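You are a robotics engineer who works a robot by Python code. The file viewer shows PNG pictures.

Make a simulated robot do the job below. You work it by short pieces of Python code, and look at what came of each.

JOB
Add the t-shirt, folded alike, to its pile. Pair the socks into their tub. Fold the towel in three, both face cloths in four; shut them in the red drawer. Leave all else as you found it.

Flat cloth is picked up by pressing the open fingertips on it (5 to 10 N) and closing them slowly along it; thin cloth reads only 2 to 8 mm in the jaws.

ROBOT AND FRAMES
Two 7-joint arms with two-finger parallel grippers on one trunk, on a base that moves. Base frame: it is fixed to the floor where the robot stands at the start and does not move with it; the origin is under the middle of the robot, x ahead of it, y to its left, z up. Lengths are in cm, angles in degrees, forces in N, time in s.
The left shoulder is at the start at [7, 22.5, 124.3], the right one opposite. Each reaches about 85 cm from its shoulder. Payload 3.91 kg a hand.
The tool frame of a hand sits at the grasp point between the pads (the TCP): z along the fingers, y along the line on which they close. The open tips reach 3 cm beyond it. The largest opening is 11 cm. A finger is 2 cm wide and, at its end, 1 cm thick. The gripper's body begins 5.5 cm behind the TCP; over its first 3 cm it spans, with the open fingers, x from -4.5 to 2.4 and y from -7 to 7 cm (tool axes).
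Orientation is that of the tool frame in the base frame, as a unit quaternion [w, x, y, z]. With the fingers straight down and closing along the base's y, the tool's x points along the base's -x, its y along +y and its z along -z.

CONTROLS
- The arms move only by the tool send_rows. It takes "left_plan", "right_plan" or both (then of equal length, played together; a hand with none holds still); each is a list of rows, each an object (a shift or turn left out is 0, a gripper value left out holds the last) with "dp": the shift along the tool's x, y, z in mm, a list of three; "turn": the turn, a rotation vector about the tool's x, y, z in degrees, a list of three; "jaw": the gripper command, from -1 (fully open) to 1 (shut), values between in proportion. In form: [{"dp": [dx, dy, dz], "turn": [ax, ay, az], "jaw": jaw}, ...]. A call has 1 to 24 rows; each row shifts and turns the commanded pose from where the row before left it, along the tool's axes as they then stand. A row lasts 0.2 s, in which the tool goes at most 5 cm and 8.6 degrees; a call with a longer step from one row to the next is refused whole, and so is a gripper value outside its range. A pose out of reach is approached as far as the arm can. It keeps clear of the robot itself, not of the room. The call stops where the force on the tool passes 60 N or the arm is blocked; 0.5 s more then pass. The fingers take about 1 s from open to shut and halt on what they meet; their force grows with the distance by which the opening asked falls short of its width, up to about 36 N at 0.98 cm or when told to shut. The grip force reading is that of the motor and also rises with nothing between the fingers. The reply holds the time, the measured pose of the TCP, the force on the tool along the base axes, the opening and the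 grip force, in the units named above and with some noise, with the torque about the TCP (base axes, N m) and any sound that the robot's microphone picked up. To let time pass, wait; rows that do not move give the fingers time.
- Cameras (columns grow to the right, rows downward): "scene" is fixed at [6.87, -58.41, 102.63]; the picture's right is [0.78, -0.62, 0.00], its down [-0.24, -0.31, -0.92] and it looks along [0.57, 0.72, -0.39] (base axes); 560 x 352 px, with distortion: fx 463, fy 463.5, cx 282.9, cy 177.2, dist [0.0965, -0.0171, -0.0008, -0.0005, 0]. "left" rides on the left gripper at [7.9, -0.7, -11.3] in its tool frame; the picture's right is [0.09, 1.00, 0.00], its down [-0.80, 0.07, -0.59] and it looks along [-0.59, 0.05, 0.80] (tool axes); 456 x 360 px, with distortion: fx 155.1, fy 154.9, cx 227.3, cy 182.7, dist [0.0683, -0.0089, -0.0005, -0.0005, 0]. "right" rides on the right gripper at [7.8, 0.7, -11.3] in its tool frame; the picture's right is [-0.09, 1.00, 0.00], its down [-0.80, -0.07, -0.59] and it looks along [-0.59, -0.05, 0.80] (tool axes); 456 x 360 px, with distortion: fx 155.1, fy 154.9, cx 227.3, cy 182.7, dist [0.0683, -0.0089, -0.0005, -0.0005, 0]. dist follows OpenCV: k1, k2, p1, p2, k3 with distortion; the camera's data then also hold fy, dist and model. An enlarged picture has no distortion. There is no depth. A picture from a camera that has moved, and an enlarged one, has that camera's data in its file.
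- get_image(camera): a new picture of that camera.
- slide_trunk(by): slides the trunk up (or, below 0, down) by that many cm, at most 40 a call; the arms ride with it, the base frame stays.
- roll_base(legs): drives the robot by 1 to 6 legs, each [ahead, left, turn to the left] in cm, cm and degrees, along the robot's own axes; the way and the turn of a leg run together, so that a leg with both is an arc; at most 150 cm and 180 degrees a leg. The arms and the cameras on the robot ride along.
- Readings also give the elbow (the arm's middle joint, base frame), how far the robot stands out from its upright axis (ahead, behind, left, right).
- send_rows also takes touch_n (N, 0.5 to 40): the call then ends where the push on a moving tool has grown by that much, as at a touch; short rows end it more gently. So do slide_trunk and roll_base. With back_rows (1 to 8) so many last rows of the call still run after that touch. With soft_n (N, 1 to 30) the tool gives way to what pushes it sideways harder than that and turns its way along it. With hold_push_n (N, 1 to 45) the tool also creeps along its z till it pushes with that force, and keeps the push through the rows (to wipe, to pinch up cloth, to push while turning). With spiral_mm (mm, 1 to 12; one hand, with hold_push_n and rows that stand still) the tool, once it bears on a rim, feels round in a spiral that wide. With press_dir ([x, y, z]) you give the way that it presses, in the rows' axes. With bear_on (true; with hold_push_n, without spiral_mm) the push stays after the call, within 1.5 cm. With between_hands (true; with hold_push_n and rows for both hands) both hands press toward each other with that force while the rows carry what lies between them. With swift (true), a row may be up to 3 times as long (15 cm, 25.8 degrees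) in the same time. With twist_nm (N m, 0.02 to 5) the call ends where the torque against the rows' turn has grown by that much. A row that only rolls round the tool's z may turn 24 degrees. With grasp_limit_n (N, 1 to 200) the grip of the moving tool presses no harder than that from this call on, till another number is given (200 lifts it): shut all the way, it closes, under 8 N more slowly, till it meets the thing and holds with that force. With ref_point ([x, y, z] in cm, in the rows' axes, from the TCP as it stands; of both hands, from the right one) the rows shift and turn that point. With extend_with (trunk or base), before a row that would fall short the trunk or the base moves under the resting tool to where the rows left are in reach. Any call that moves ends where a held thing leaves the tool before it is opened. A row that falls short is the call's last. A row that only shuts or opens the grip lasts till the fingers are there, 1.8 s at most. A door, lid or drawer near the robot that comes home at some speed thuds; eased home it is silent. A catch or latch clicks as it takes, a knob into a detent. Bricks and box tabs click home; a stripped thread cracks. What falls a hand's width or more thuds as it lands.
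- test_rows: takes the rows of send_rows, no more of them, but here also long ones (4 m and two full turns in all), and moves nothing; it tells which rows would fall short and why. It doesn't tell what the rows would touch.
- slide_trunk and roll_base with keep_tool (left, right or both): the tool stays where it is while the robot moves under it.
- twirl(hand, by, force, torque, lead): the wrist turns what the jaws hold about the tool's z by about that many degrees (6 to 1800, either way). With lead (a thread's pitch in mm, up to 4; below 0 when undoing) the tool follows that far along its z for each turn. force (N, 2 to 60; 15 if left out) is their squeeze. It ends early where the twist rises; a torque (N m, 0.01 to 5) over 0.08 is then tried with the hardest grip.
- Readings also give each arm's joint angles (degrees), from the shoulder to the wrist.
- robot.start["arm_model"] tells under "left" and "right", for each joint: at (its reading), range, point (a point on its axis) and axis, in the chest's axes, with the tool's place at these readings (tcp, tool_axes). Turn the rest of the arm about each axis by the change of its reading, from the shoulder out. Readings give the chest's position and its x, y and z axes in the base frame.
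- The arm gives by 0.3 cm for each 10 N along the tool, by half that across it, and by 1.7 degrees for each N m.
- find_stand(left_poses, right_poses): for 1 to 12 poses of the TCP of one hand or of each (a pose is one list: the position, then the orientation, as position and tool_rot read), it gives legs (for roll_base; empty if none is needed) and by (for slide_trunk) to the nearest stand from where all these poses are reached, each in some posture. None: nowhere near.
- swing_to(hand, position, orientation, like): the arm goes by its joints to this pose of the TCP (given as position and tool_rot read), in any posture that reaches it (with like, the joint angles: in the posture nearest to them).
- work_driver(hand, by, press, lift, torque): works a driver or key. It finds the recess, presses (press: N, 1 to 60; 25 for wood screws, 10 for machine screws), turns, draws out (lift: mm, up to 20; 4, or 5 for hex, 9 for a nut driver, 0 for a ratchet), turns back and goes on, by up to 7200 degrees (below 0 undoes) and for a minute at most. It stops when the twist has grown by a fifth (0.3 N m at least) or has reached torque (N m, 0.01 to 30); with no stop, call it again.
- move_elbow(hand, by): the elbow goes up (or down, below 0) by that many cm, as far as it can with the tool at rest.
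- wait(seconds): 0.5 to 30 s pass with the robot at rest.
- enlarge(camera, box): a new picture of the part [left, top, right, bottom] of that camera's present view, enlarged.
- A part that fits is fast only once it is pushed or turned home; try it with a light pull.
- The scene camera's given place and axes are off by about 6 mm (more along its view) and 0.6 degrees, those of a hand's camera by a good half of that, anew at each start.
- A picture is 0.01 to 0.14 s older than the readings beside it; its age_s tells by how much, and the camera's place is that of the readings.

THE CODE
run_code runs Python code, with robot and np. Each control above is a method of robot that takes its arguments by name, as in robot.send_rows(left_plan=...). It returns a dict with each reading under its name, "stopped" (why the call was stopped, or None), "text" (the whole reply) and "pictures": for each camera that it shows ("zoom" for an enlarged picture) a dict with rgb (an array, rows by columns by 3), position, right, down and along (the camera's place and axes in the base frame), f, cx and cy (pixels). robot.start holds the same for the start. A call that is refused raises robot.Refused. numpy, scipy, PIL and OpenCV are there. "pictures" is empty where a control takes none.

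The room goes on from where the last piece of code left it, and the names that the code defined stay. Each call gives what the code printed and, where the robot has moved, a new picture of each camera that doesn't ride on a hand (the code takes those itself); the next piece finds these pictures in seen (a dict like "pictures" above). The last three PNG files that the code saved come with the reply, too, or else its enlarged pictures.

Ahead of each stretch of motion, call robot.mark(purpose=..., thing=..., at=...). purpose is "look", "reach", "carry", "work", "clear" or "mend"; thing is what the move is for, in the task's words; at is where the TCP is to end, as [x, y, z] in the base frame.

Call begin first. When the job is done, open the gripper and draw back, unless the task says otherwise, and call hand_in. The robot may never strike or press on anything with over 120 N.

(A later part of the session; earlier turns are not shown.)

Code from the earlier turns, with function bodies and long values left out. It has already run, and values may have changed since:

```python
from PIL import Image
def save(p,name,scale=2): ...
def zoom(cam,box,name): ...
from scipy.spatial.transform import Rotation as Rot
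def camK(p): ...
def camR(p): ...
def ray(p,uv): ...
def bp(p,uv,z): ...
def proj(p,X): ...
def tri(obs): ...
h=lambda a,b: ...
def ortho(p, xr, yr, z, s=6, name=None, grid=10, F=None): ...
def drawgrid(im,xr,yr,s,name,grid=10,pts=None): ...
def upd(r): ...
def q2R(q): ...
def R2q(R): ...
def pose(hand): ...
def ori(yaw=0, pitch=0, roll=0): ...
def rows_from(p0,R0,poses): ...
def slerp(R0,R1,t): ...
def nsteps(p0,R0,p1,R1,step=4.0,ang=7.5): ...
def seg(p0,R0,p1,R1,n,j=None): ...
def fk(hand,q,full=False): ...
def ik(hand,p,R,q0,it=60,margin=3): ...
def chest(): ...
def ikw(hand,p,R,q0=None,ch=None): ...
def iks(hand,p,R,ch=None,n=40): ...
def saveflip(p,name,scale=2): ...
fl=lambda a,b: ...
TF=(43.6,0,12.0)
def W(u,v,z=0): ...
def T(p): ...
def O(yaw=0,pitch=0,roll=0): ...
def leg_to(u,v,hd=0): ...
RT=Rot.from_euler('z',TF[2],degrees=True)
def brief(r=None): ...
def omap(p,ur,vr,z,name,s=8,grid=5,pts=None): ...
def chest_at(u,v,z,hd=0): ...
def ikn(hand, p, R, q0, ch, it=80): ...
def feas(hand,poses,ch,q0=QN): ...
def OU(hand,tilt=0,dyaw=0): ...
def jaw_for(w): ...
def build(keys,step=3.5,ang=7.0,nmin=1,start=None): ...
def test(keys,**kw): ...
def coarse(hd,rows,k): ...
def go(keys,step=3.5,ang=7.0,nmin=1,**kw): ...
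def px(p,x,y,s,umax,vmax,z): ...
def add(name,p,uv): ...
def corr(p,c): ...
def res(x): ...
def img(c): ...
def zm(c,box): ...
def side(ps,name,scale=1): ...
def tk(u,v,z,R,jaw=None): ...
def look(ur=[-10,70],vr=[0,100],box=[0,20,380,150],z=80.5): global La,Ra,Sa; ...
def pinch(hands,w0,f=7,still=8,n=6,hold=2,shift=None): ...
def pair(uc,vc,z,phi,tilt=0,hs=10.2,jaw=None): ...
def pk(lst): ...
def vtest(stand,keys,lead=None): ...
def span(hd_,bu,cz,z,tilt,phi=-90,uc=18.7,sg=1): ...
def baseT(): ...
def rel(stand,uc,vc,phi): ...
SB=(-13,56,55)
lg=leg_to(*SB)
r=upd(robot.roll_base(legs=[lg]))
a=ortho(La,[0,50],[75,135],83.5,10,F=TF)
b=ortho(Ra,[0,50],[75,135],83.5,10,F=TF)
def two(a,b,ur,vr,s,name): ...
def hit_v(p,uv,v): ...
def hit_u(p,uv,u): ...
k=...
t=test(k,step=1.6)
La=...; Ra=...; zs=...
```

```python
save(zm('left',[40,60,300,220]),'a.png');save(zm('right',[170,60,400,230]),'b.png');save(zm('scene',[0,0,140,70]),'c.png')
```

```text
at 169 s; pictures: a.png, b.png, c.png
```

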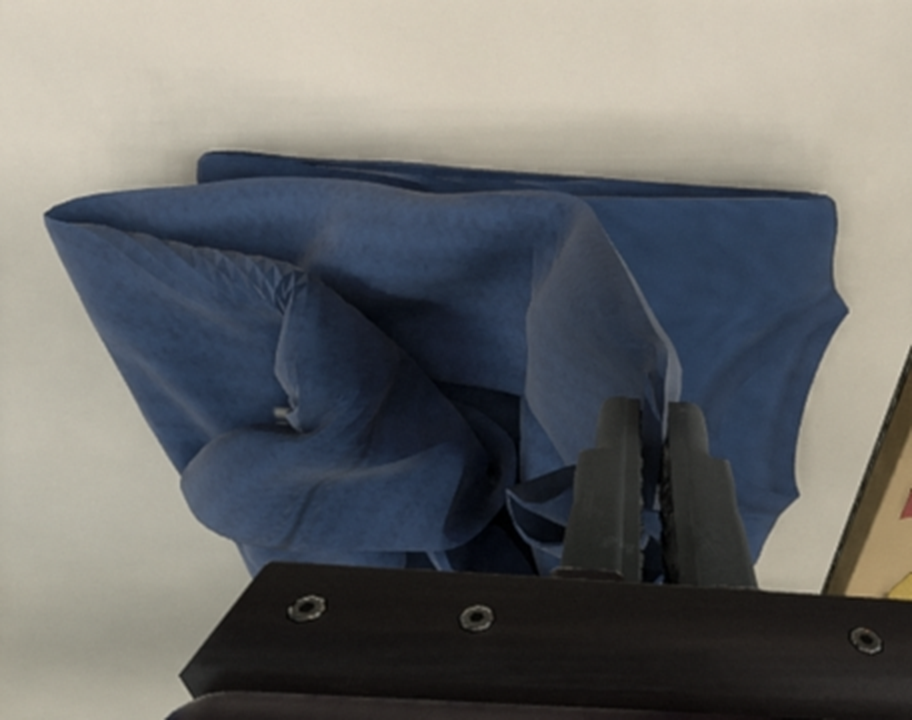

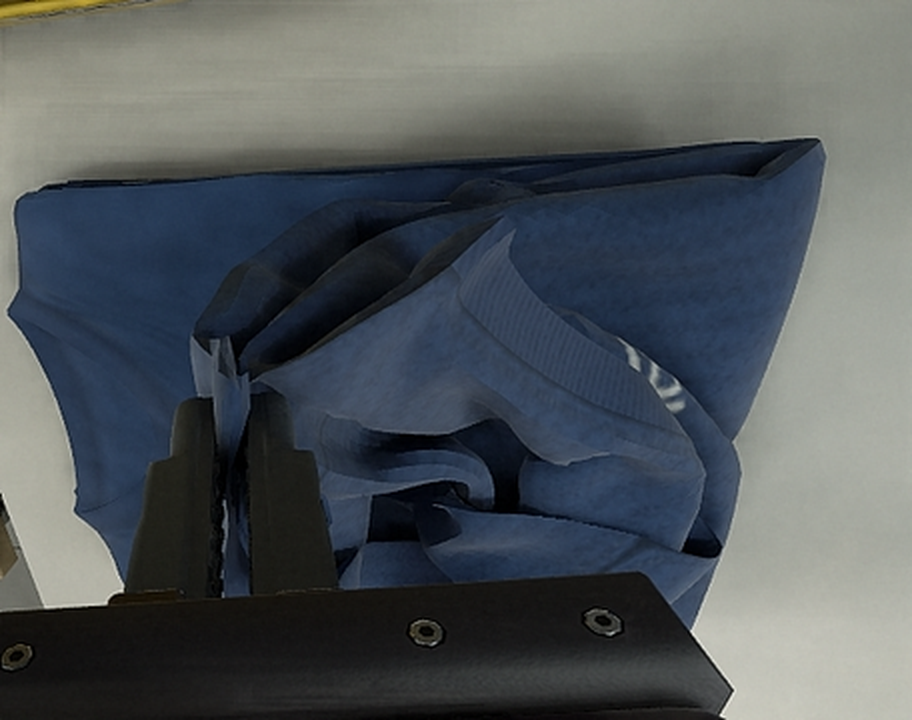

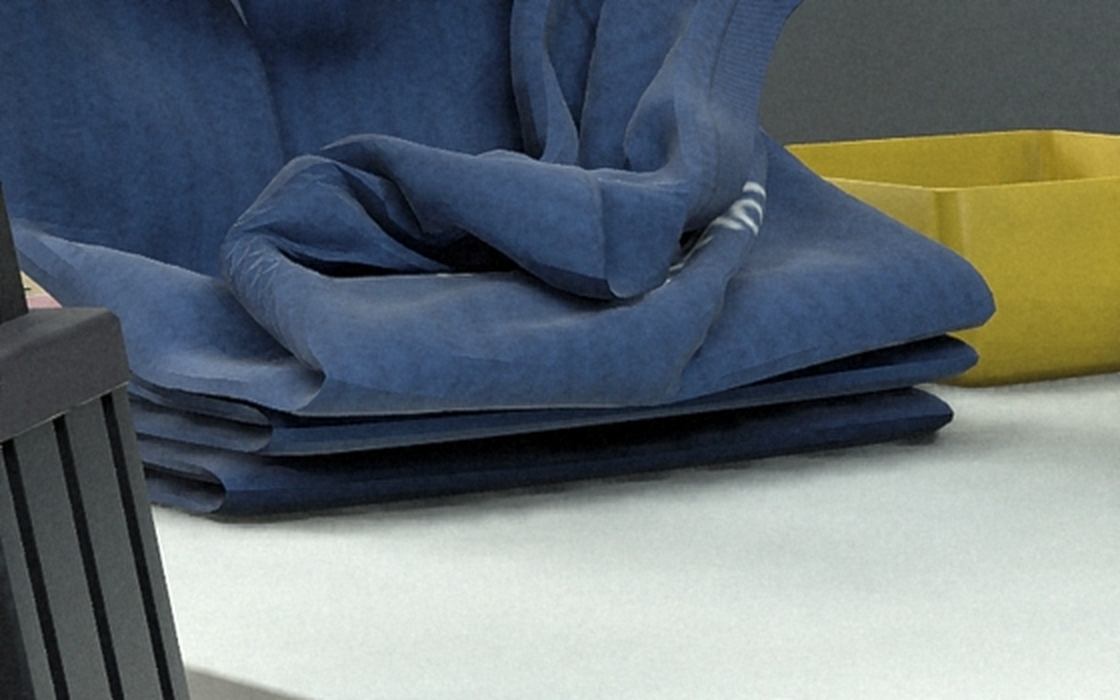

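```python
r=upd(robot.roll_base(legs=[leg_to(-13,85.5,53.6)],keep_tool='both'));print(r['stopped']);brief()
k=pk([pair(23.6,110,95.5,90,5,10.65),pair(23.5,115,90.5,90,-6,10.65),pair(23.4,118.5,86.3,90,-15,10.65)])
t=test(k,step=1.6)
if 'every' in t:
    go(k,step=1.6);brief()
    La=img('left');Ra=img('right');side([La,Ra],'a.png',1.4);zs=zm('scene',[0,0,160,80]);save(zs,'c.png')
    two(ortho(La,[0,50],[75,135],86,10,F=TF),ortho(Ra,[0,50],[75,135],86,10,F=TF),[0,50],[75,135],10,'b.png')
```

```text
None
t=174.2 stopped=None
 left T=[ 13.19 103.36 103.44] z=[ 0.    0.26 -0.96] y=[-0.    0.96  0.26] F=[-0.15  0.24  0.2 ] open=0.55 grip=22.3 j=[  96  -16 -116   96  -75   -5  149]
 right T=[ 34.42 103.35 103.34] z=[-0.    0.26 -0.97] y=[ 0.   -0.97 -0.26] F=[ 1.47  1.63 -0.1 ] open=0.62 grip=21.7 j=[ 107   58 -135  112  -44   -6   12]
 baseT=[-13.11  81.19] hd=53.4 chestz=140.4
14 rows: right hand would fall short: row 13, 14 (row 13: joint 3 at its end (1 is at the shoulder); short by 0.7 cm and 1.0 degrees; the last pose is in reach with the trunk moved by -10.0 cm; with extend_with the robot looks for a place from which the rows are in reach)
at 174 s; pictures: scene
```

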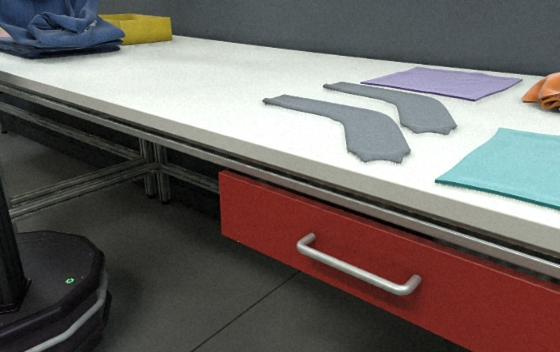

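```python
k=pk([pair(23.6,110,95.5,90,7,10.65),pair(23.5,115,90.5,90,-1,10.65),pair(23.4,118.3,86.2,90,-8,10.65)])
t=test(k,step=1.6)
if 'every' in t:
    go(k,step=1.6);brief()
    La=img('left');Ra=img('right');side([La,Ra],'a.png',1.4);zs=zm('scene',[0,0,160,80]);save(zs,'c.png')
    two(ortho(La,[0,50],[75,135],86,10,F=TF),ortho(Ra,[0,50],[75,135],86,10,F=TF),[0,50],[75,135],10,'b.png')
```

```text
14 rows: every row is in reach
EXTRA ["left joints allow a turn about the tool's z of: [290.0, -140.0]", "right joints allow a turn about the tool's z of: [160.0, -180.0]"]
t=180.6 stopped=None
 left T=[ 12.58 118.71  89.16] z=[-0.   -0.14 -0.99] y=[-0.    0.99 -0.14] F=[1.3  0.85 1.4 ] open=0.53 grip=21.7 j=[  79    4 -128   69  -48   10  106]
 right T=[ 34.1  119.06  89.07] z=[ 0.   -0.14 -0.99] y=[-0.   -0.99  0.14] F=[-0.95 -2.56  0.9 ] open=0.64 grip=21.8 j=[  69   -8 -144   16  -57   38    7]
 baseT=[-13.11  81.18] hd=53.4 chestz=140.5
at 182 s; pictures: scene, a.png, c.png, b.png
```

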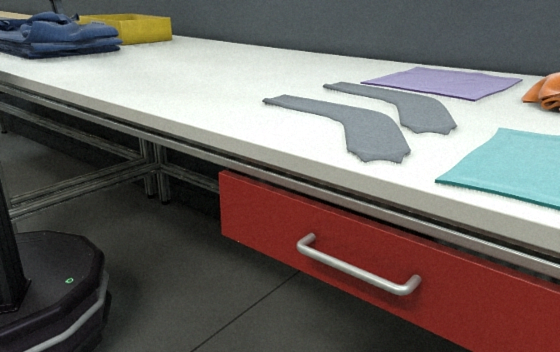

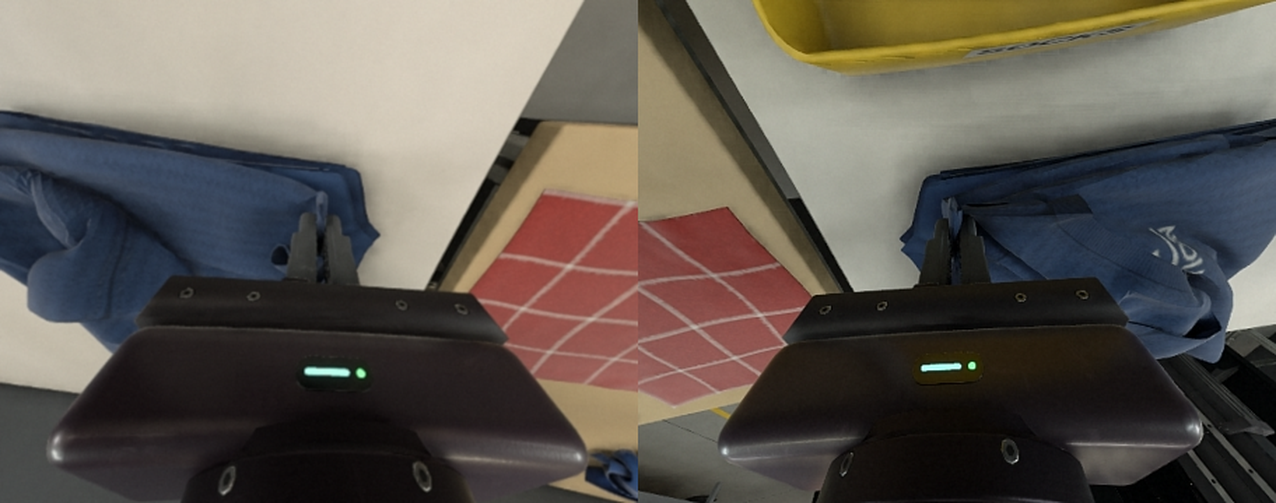

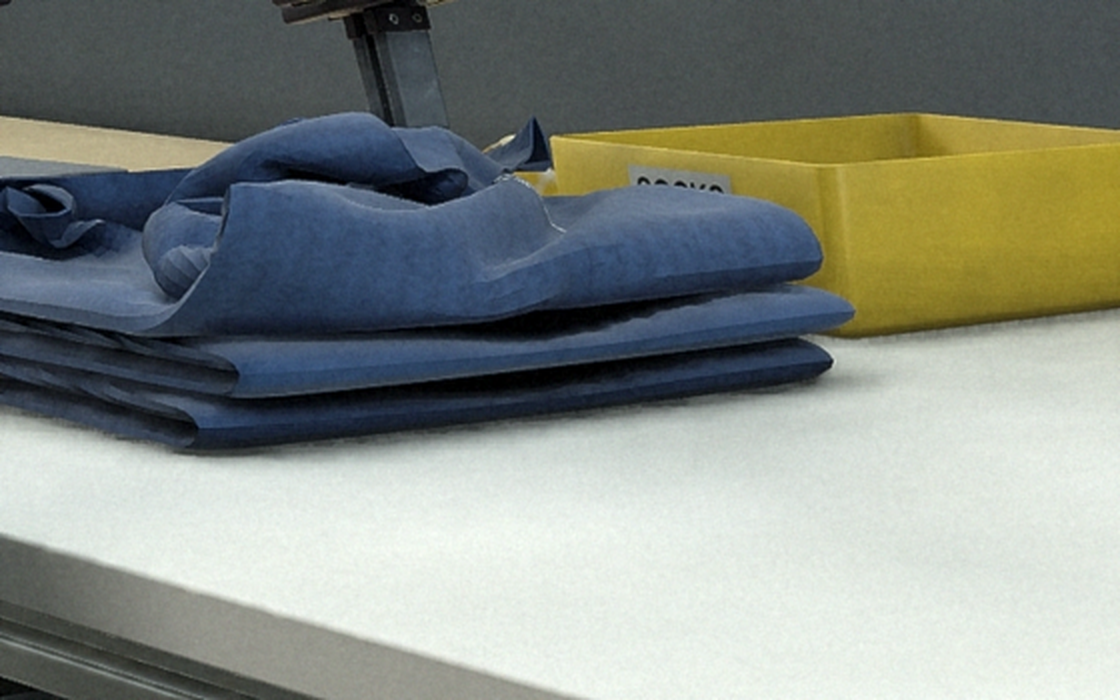

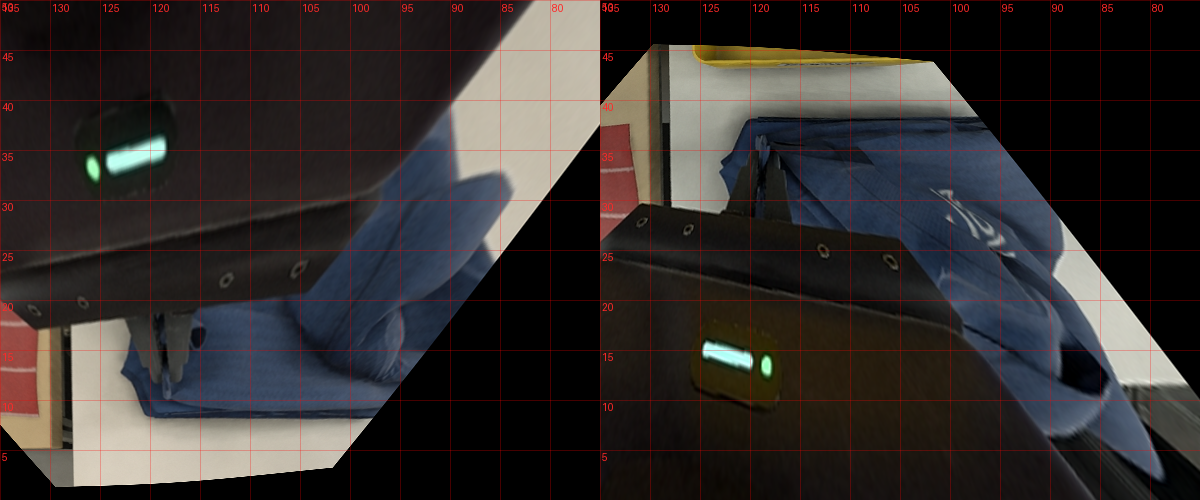

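```python
robot.mark(purpose='clear',thing='the t-shirt on its pile',at=list(W(13,108,112)))
k=pk([pair(23.4,118.5,86.5,90,-7,10.65,jaw_for(2.5)),pair(23.4,119.3,87.6,90,-4,10.65,jaw_for(4.5)),pair(23.4,119.8,92,90,3,10.65,jaw_for(5))])
k2=pk([pair(23.4,117,100,90,0,10.65),pair(24,111,108,90,0,11.5)])
if 'every' in test(k,step=1.3):
    go(k,step=1.3)
    if 'every' in test(k2): go(k2)
    brief()
    zl=zm('left',[20,0,300,200]);zr=zm('right',[160,0,440,200]);side([zl,zr],'a.png',1.5);zs=zm('scene',[0,0,140,70]);save(zs,'c.png')
    two(ortho(zl,[0,45],[80,128],87,13,F=TF),ortho(zr,[0,45],[80,128],87,13,F=TF),[0,45],[80,128],13,'b.png')
```

```text
5 rows: every row is in reach
EXTRA ["left joints allow a turn about the tool's z of: [300.0, -70.0]", "right joints allow a turn about the tool's z of: [350.0, -200.0]"]
6 rows: every row is in reach
EXTRA ["left joints allow a turn about the tool's z of: [260.0, -40.0]", "right joints allow a turn about the tool's z of: [160.0, -200.0]"]
t=186.2 stopped=None
 left T=[ 12.43 110.83 111.08] z=[ 0. -0. -1.] y=[-0.  1. -0.] F=[-1.25  0.37  1.4 ] open=4.86 grip=0.1 j=[ 104    8 -109  104  -70    9  132]
 right T=[ 35.5  110.93 111.03] z=[-0.   -0.01 -1.  ] y=[ 0.   -1.    0.01] F=[ 0.48 -1.12 -1.9 ] open=5.13 grip=0.0 j=[ 104   37 -117   89  -72   12   15]
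 baseT=[-13.11  81.18] hd=53.4 chestz=140.4
at 186 s; pictures: scene, a.png, c.png, b.png
```

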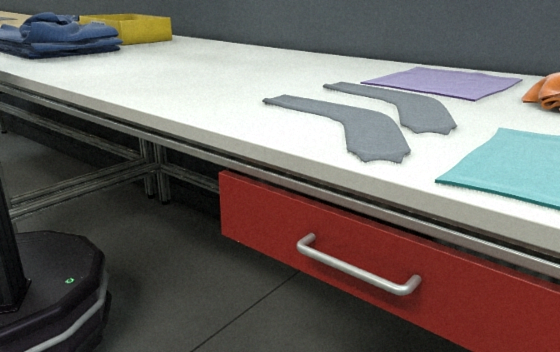

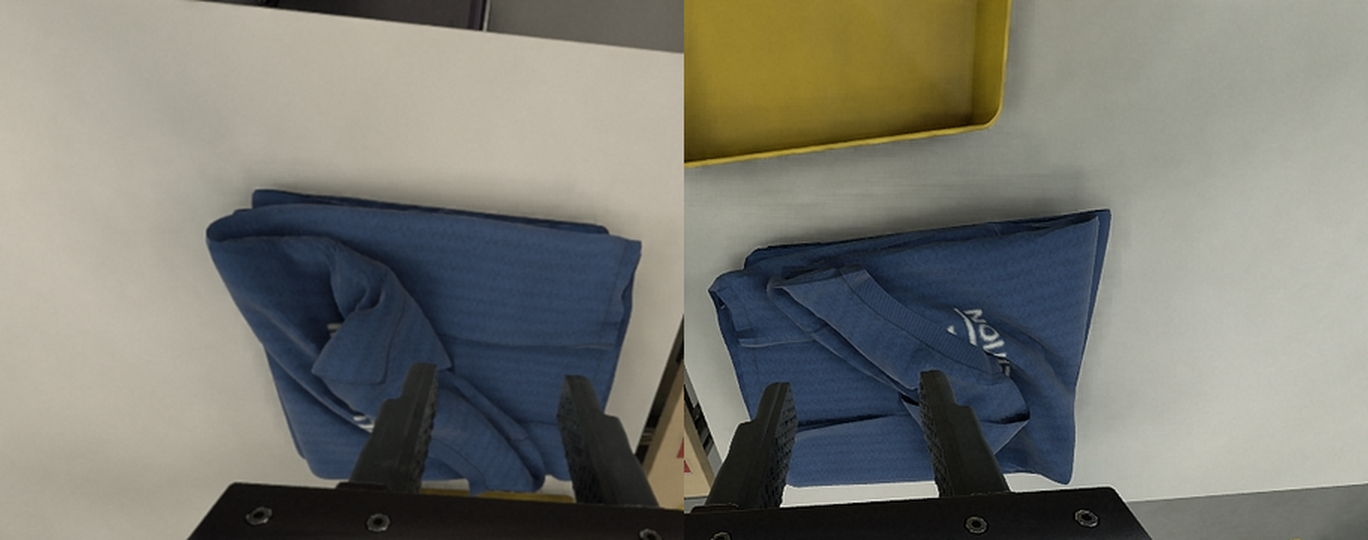

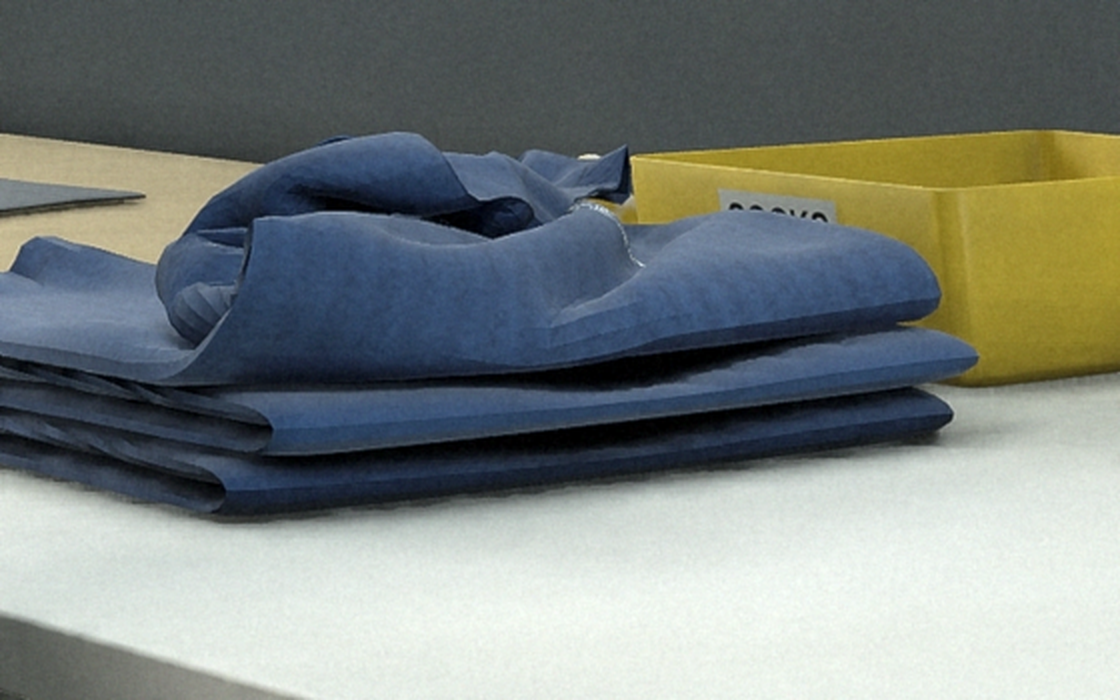

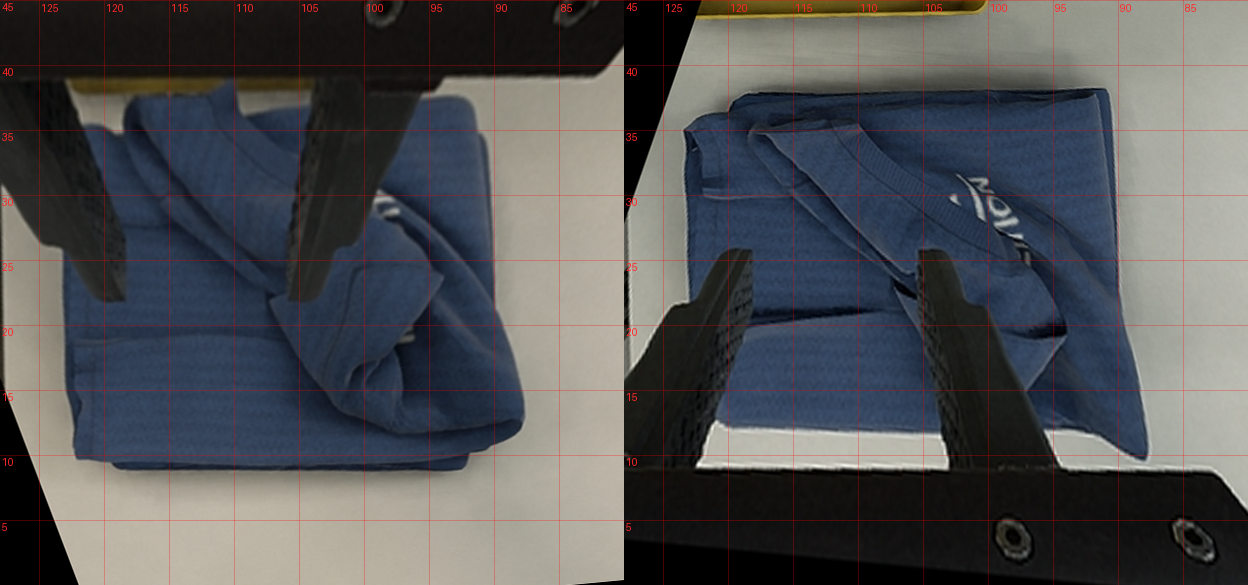

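```python
zl=zm('left',[95,70,245,200]);zr=zm('right',[195,80,335,195]);save(zl,'a.png');save(zr,'b.png');zs=zm('scene',[10,5,90,50]);save(zs,'c.png')
```

```text
at 186 s; pictures: a.png, b.png, c.png
```

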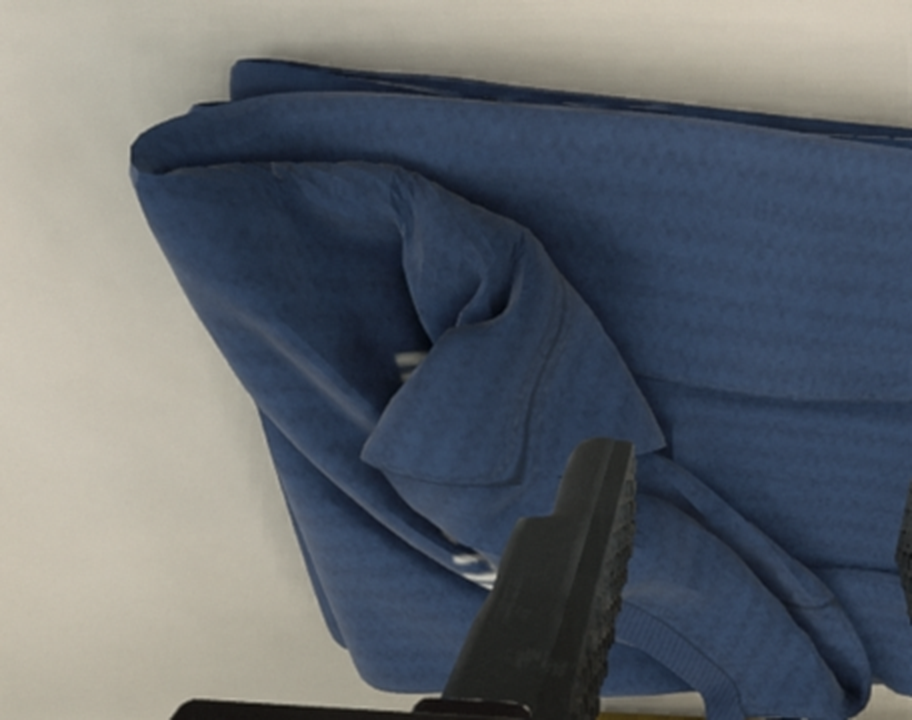

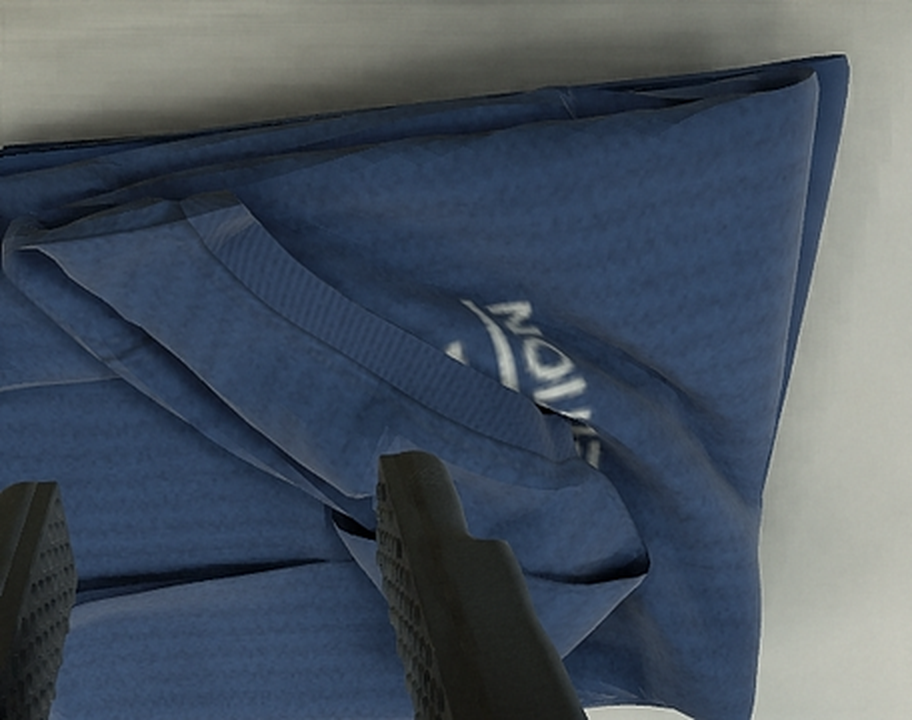

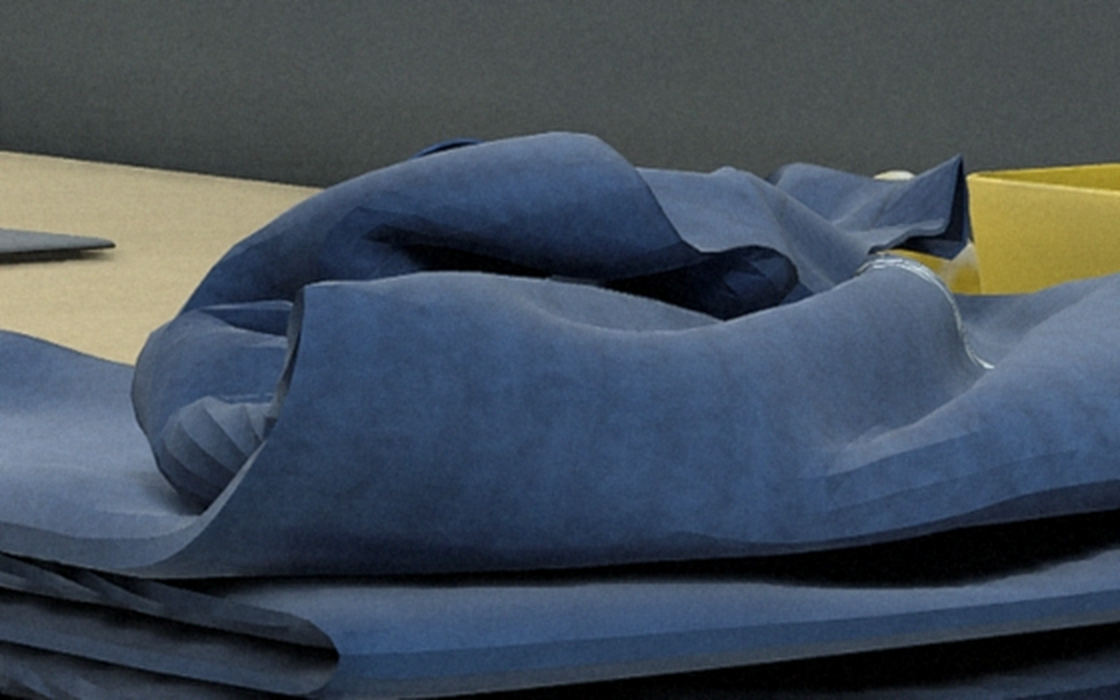

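```python
for nm,o in dict(near=[(zl,h(362,458)),(zr,h(645,572))],near3=[(zl,h(362,458)),(zr,h(645,572)),(zs,h(700,250))],seam=[(zl,h(520,485)),(zr,h(470,570))],
   collarN=[(zr,h(600,470)),(zs,h(790,285))],collarF=[(zr,h(236,197)),(zs,h(960,157))],far=[(zr,h(18,243)),(zs,h(795,165))],far2=[(zr,h(5,265)),(zl,h(866,690))],fl=[(zr,h(110,365)),(zl,h(832,600))],
   foldN=[(zl,h(135,175)),(zs,h(302,290))],sl=[(zl,h(665,447)),(zr,h(333,520))]).items():
    X,e=tri(o);print(nm,T(X),e)
print('leg',T(bp(img('scene'),[(4,271),(15,250),(3,133),(152,196)],0)))
```

```text
near [21.78 95.65 90.6 ] [0.2, 0.2]
near3 [21.98 95.28 89.83] [2.5, 8.1, 15.4]
seam [ 22.42 102.06  90.58] [3.6, 3.8]
collarN [25.15 97.18 88.47] [0.1, 0.3]
collarF [ 36.28 110.24  89.76] [1.0, 1.4]
far [ 35.62 117.21  89.33] [2.6, 3.7]
far2 [ 34.47 118.16  87.94] [0.1, 0.0]
fl [ 30.05 115.64  86.26] [3.1, 2.3]
foldN [12.1  89.69 89.78] [2.4, 4.4]
sl [ 22.49 107.19  86.02] [0.6, 0.7]
leg [[  0.82 127.08   0.  ]
 [  9.56 139.27   0.  ]
 [ 70.6  303.56   0.  ]
 [ 74.48 140.61   0.  ]]
at 186 s; pictures: none, as the robot has not moved
```

```python
def OP(hand,phi,tilt): return Rot.from_euler('z',phi,degrees=True)*OU(hand,tilt)
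def path_fix(hd,t0=45,t1=-25,flip=False):
    o=(lambda ph,t:OP('left' if hd=='right' else 'right',ph,t)) if flip else (lambda ph,t:OP(hd,ph,t))
    return {hd:[tk(22.3,93,95,o(105,t0)),tk(21,98,89.5,o(105,t0)),tk(22,101,100,o(105,t0-15)),tk(22,110,104,o(100,15)),tk(16,117,97,o(95,-5)),tk(13,119,87.5,o(90,t1))]}
for st in [(-13.1,81.2,53.4,140.4),(-16,85,35,140.4),(-20,90,20,140.4),(-22,98,0,140.4)]:
    for hd in('right','left'):
        for fl_ in(False,True):
            print(st,hd,fl_,vtest(st,path_fix(hd,flip=fl_)))
```

```text
(-13.1, 81.2, 53.4, 140.4) right False right [4, 5] (the arm would meet the other arm; short by 9.)
(-13.1, 81.2, 53.4, 140.4) right True right [3, 4, 5] (joint 5, 7 at its end (1 is at the shoulder);)
(-13.1, 81.2, 53.4, 140.4) left False left [0, 1, 2, 3] (the arm would meet the robot's body; short by)
(-13.1, 81.2, 53.4, 140.4) left True left [0, 1, 2, 3] (the arm would meet the robot's body; short by)
(-16, 85, 35, 140.4) right False right [3, 4, 5] (the arm would meet the other arm; short by 5.)
(-16, 85, 35, 140.4) right True right [3, 4, 5] (the arm would meet the other arm; short by 5.)
(-16, 85, 35, 140.4) left False left [0, 1, 2, 3] (joint 5 at its end (1 is at the shoulder); sh)
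(-16, 85, 35, 140.4) left True left [0, 1, 2, 3] (the arm would meet the robot's body; short by)
(-20, 90, 20, 140.4) right False right [3, 4, 5] (the arm would meet the other arm; short by 8.)
(-20, 90, 20, 140.4) right True right [3, 4, 5] (the arm would meet the other arm; short by 8.)
(-20, 90, 20, 140.4) left False left [0, 1, 2] (the arm would meet the robot's body; short by)
(-20, 90, 20, 140.4) left True left [0, 1, 2] (the arm would meet the robot's body; short by)
(-22, 98, 0, 140.4) right False right [2, 3, 4, 5] (the arm would meet the other arm; short by 1.)
(-22, 98, 0, 140.4) right True right [2, 3, 4, 5] (the arm would meet the other arm; short by 1.)
(-22, 98, 0, 140.4) left False left [0, 1, 2, 3, 4] (the arm would meet the robot's body; short by)
(-22, 98, 0, 140.4) left True left [0, 1, 2] (the arm would meet the robot's body; short by)
at 186 s; pictures: scene
```

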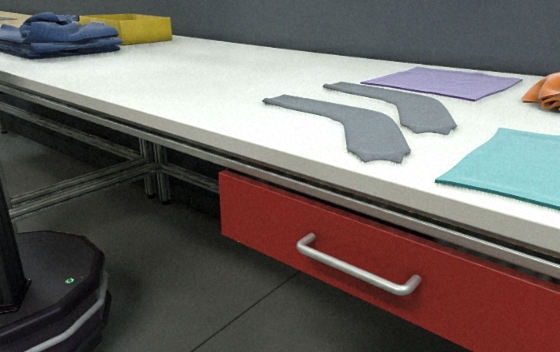

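```python
robot.mark(purpose='mend',thing='the t-shirt (near shoulder that slipped from the grip)',at=list(W(21.3,96,92)))
Rg=OP('right',105,45)
kk=path_fix('right');kk['left']=[(-14,122,112,O(0,25))]*6
print(vtest((-13.1,81.2,53.4,140.4),kk))
k={'left':[(0,116,112,O(0,12)),(-14,122,112,O(0,25))],'right':[tk(29,97,103,OP('right',98,25),jaw_for(4.5)),tk(22.7,91.5,95,Rg)]}
if 'every' in test(k):
    go(k);brief()
    a=zm('right',[110,40,350,220]);b=img('left');side([a,b],'a.png',1.4);save(zm('scene',[0,0,120,60]),'c.png')
```

```text
right [5] (the arm can't take that pose from this postur)
10 rows: every row is in reach
EXTRA ["left joints allow a turn about the tool's z of: [240.0, -90.0]", "right joints allow a turn about the tool's z of: [220.0, -120.0]"]
t=189.4 stopped=None
 left T=[-14.04 122.18 111.98] z=[ 0.42  0.   -0.91] y=[0. 1. 0.] F=[-0.86  0.28  1.1 ] open=4.86 grip=0.0 j=[ 111  101 -121  142  -62   -5   75]
 right T=[23.11 89.58 97.14] z=[-0.18  0.68 -0.71] y=[ 0.18 -0.69 -0.71] F=[ 0.39 -0.59 -0.8 ] open=4.51 grip=0.2 j=[  59   92 -128  125    8    1  -48]
 baseT=[-13.11  81.18] hd=53.4 chestz=140.4
at 189 s; pictures: scene, a.png, c.png
```

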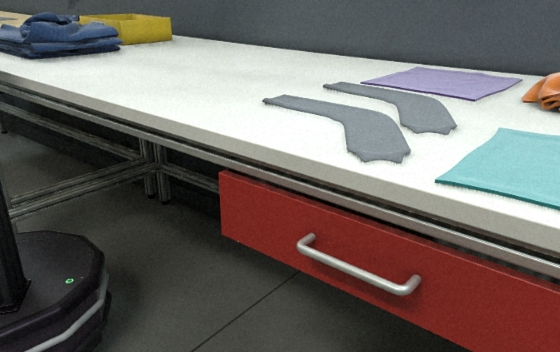

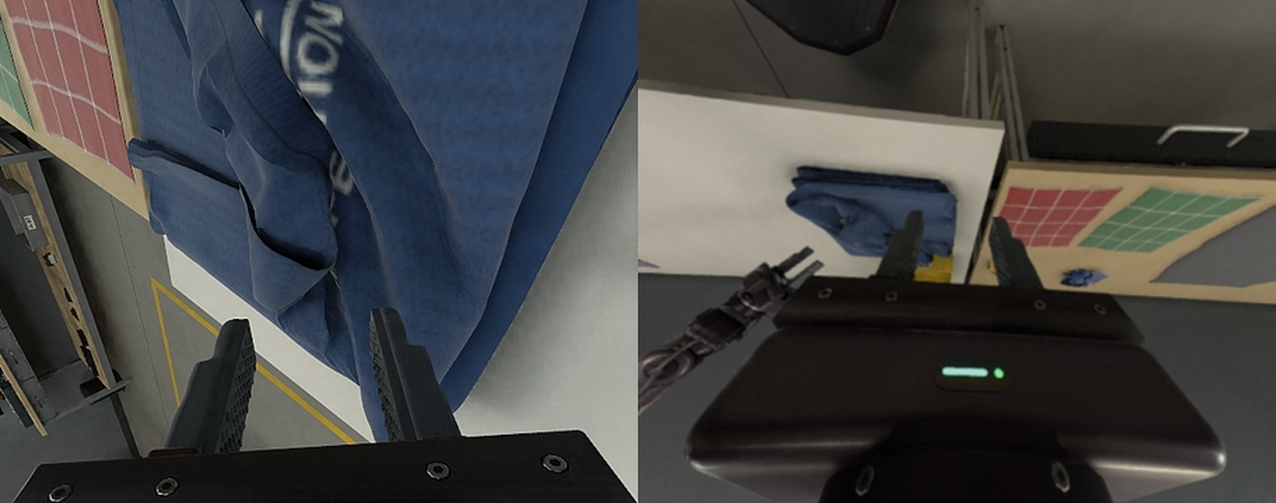

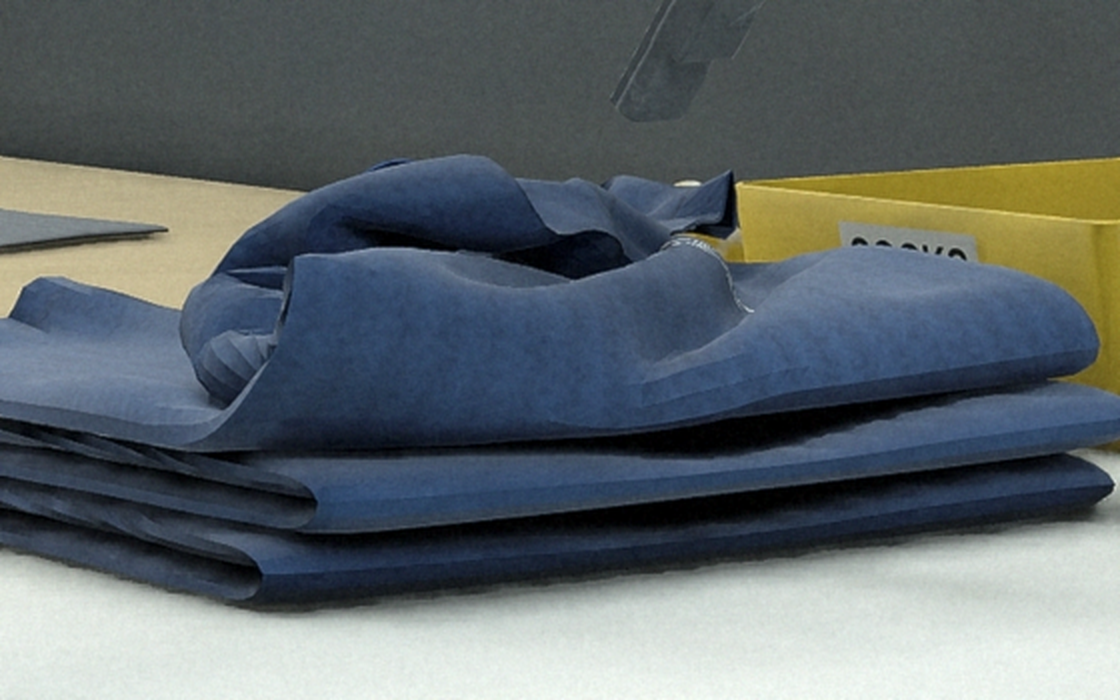

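```python
X,e=tri([(zl,h(362,458)),(zr,h(645,572)),(a,(330/1.4,267/1.4))]);print(T(X),e)
k={'right':[tk(22.2,93.6,92,Rg),tk(21.9,95.3,90.3,Rg),tk(20.9,98.8,90.1,Rg)]}
if 'every' in test(k,step=1.5):
    go(k,step=1.5);brief()
    a=zm('right',[130,70,330,210]);b=zm('left',[85,105,225,215]);side([a,b],'a.png',1.5);save(zm('scene',[10,0,100,50]),'c.png')
```

```text
[21.78 95.36 90.1 ] [3.4, 4.2, 4.3]
7 rows: every row is in reach
EXTRA ["right joints allow a turn about the tool's z of: [220.0, -130.0]"]
t=192.0 stopped=None
 left T=[-14.07 122.19 111.97] z=[ 0.42  0.   -0.91] y=[0. 1. 0.] F=[0.52 0.5  0.9 ] open=4.86 grip=0.0 j=[ 111  101 -121  142  -62   -5   75]
 right T=[21.49 96.73 92.22] z=[-0.18  0.68 -0.71] y=[ 0.18 -0.69 -0.71] F=[-0.62  0.44 -0.7 ] open=4.51 grip=0.0 j=[  51   72 -119  114   12   -7  -41]
 baseT=[-13.11  81.18] hd=53.4 chestz=140.4
at 193 s; pictures: scene, a.png, c.png
```

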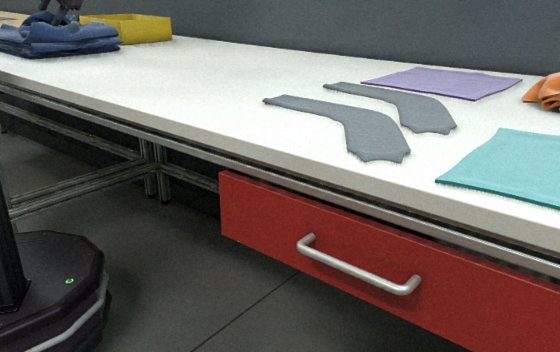

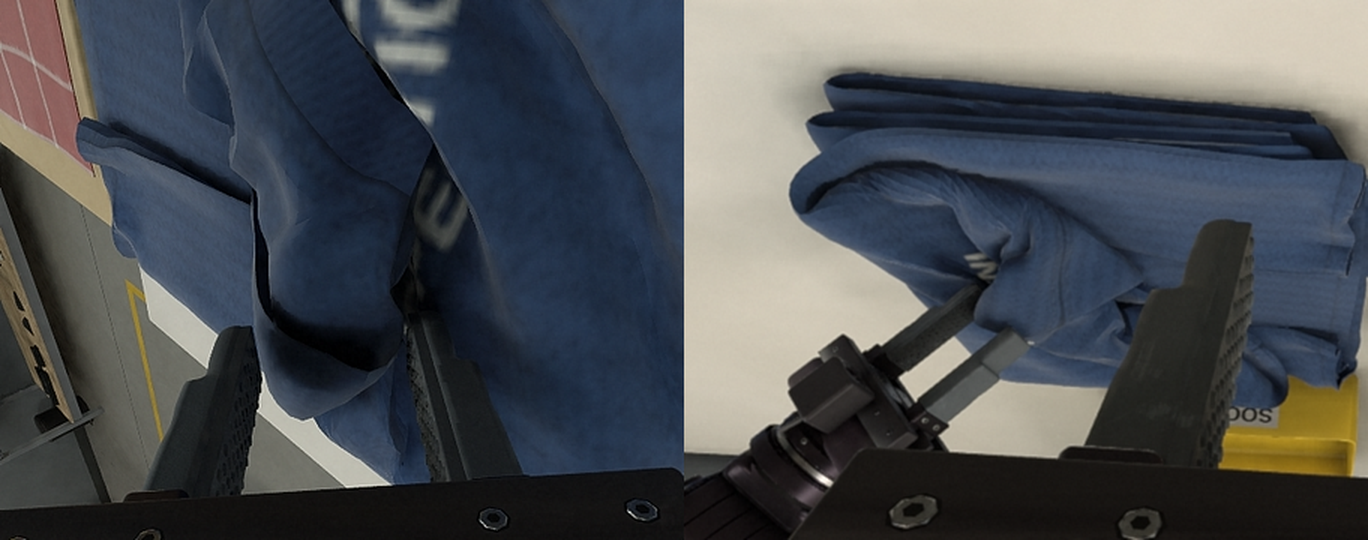

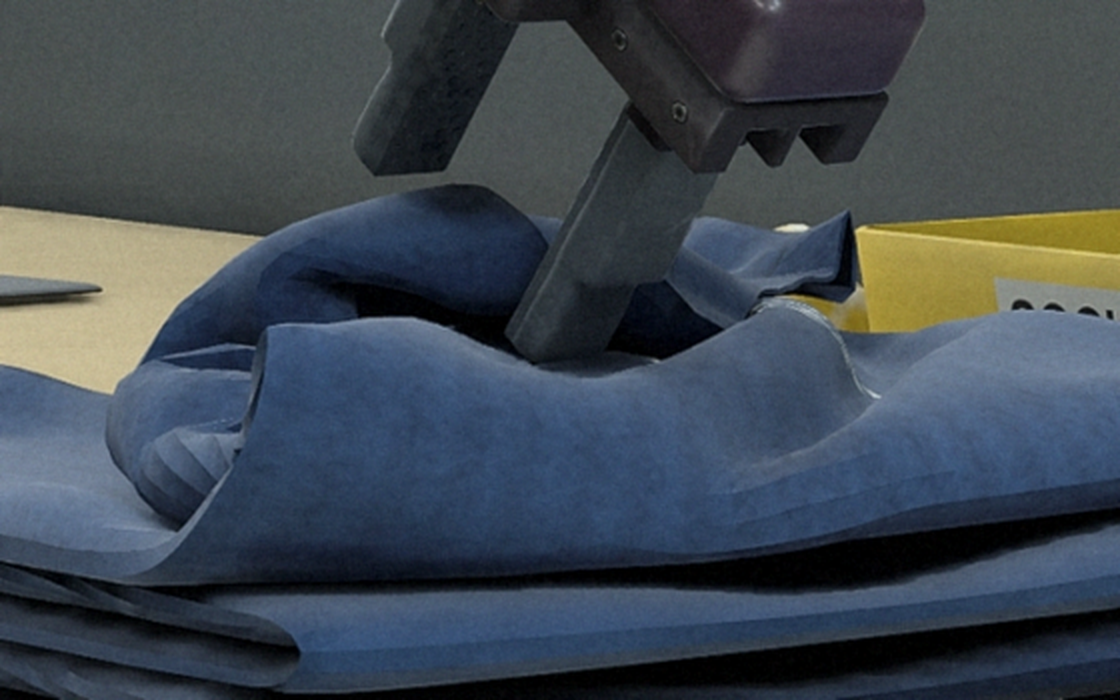

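```python
go({'right':[tk(20.7,99.6,89.6,Rg)]},nmin=2)
go({'right':[tk(20.7,99.6,89.6,Rg,1.0)]},nmin=4)
upd(robot.send_rows(right_plan=[{'jaw':1.0}]));brief()
a=zm('right',[130,70,330,210]);b=zm('left',[85,105,225,215]);side([a,b],'a.png',1.5)
k={'right':[tk(22,101.5,98,OP('right',103,35)),tk(22,108,103.5,OP('right',98,18)),tk(17,115.5,99,OP('right',92,2)),tk(13,119,88,OP('right',85,-12))]}
test(k,step=2)
```

```text
EXTRA ["right joints allow a turn about the tool's z of: [220.0, -140.0]"]
EXTRA ["right joints allow a turn about the tool's z of: [220.0, -140.0]"]
t=199.4 stopped=None
 left T=[-14.08 122.17 111.98] z=[ 0.42  0.   -0.91] y=[0. 1. 0.] F=[0.52 0.5  1.  ] open=4.86 grip=0.0 j=[ 111  101 -121  142  -62   -5   75]
 right T=[21.29 97.47 91.75] z=[-0.18  0.68 -0.71] y=[ 0.19 -0.68 -0.71] F=[-0.2   0.96 -0.8 ] open=0.42 grip=35.8 j=[  50   70 -118  113   12   -8  -41]
 baseT=[-13.11  81.18] hd=53.4 chestz=140.4
21 rows: every row is in reach
at 200 s; pictures: scene, a.png
```

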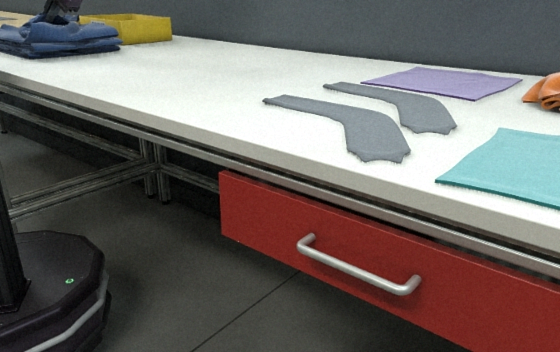

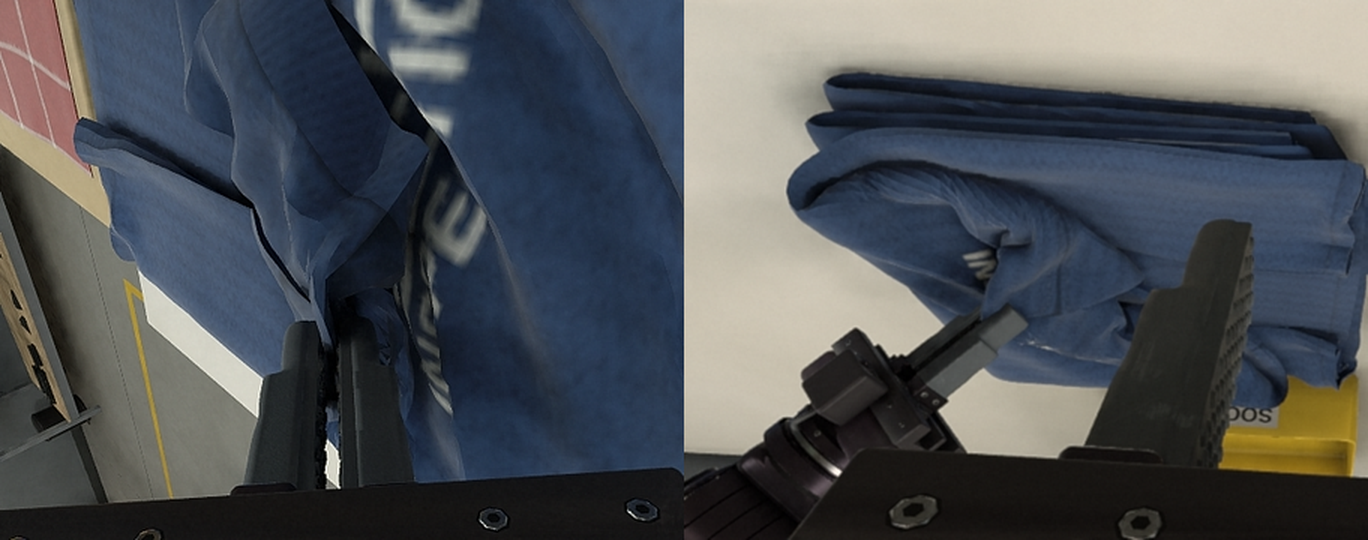

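```python
k={'right':[tk(21.5,101.5,98,OP('right',103,35)),tk(20.5,108,103.5,OP('right',98,18)),tk(17.5,113,102,OP('right',94,8))]}
go(k,step=2);brief()
a=img('right');b=zm('left',[85,105,275,235]);side([a,b],'a.png',1.5);save(zm('scene',[0,0,120,60]),'c.png')
```

```text
EXTRA ["right joints allow a turn about the tool's z of: [140.0, -220.0]"]
t=206.9 stopped=None
 left T=[-14.16 122.23 111.95] z=[ 0.42  0.   -0.91] y=[0. 1. 0.] F=[-0.15 -0.68  1.3 ] open=4.86 grip=0.0 j=[ 111  101 -121  142  -62   -5   75]
 right T=[ 17.49 112.69 105.07] z=[-0.01  0.14 -0.99] y=[ 0.07 -0.99 -0.14] F=[ 0.16 -1.16 -1.1 ] open=0.40 grip=36.3 j=[ 82  30 -98 105 -73 -14  32]
 baseT=[-13.11  81.18] hd=53.4 chestz=140.3
at 207 s; pictures: scene, a.png, c.png
```

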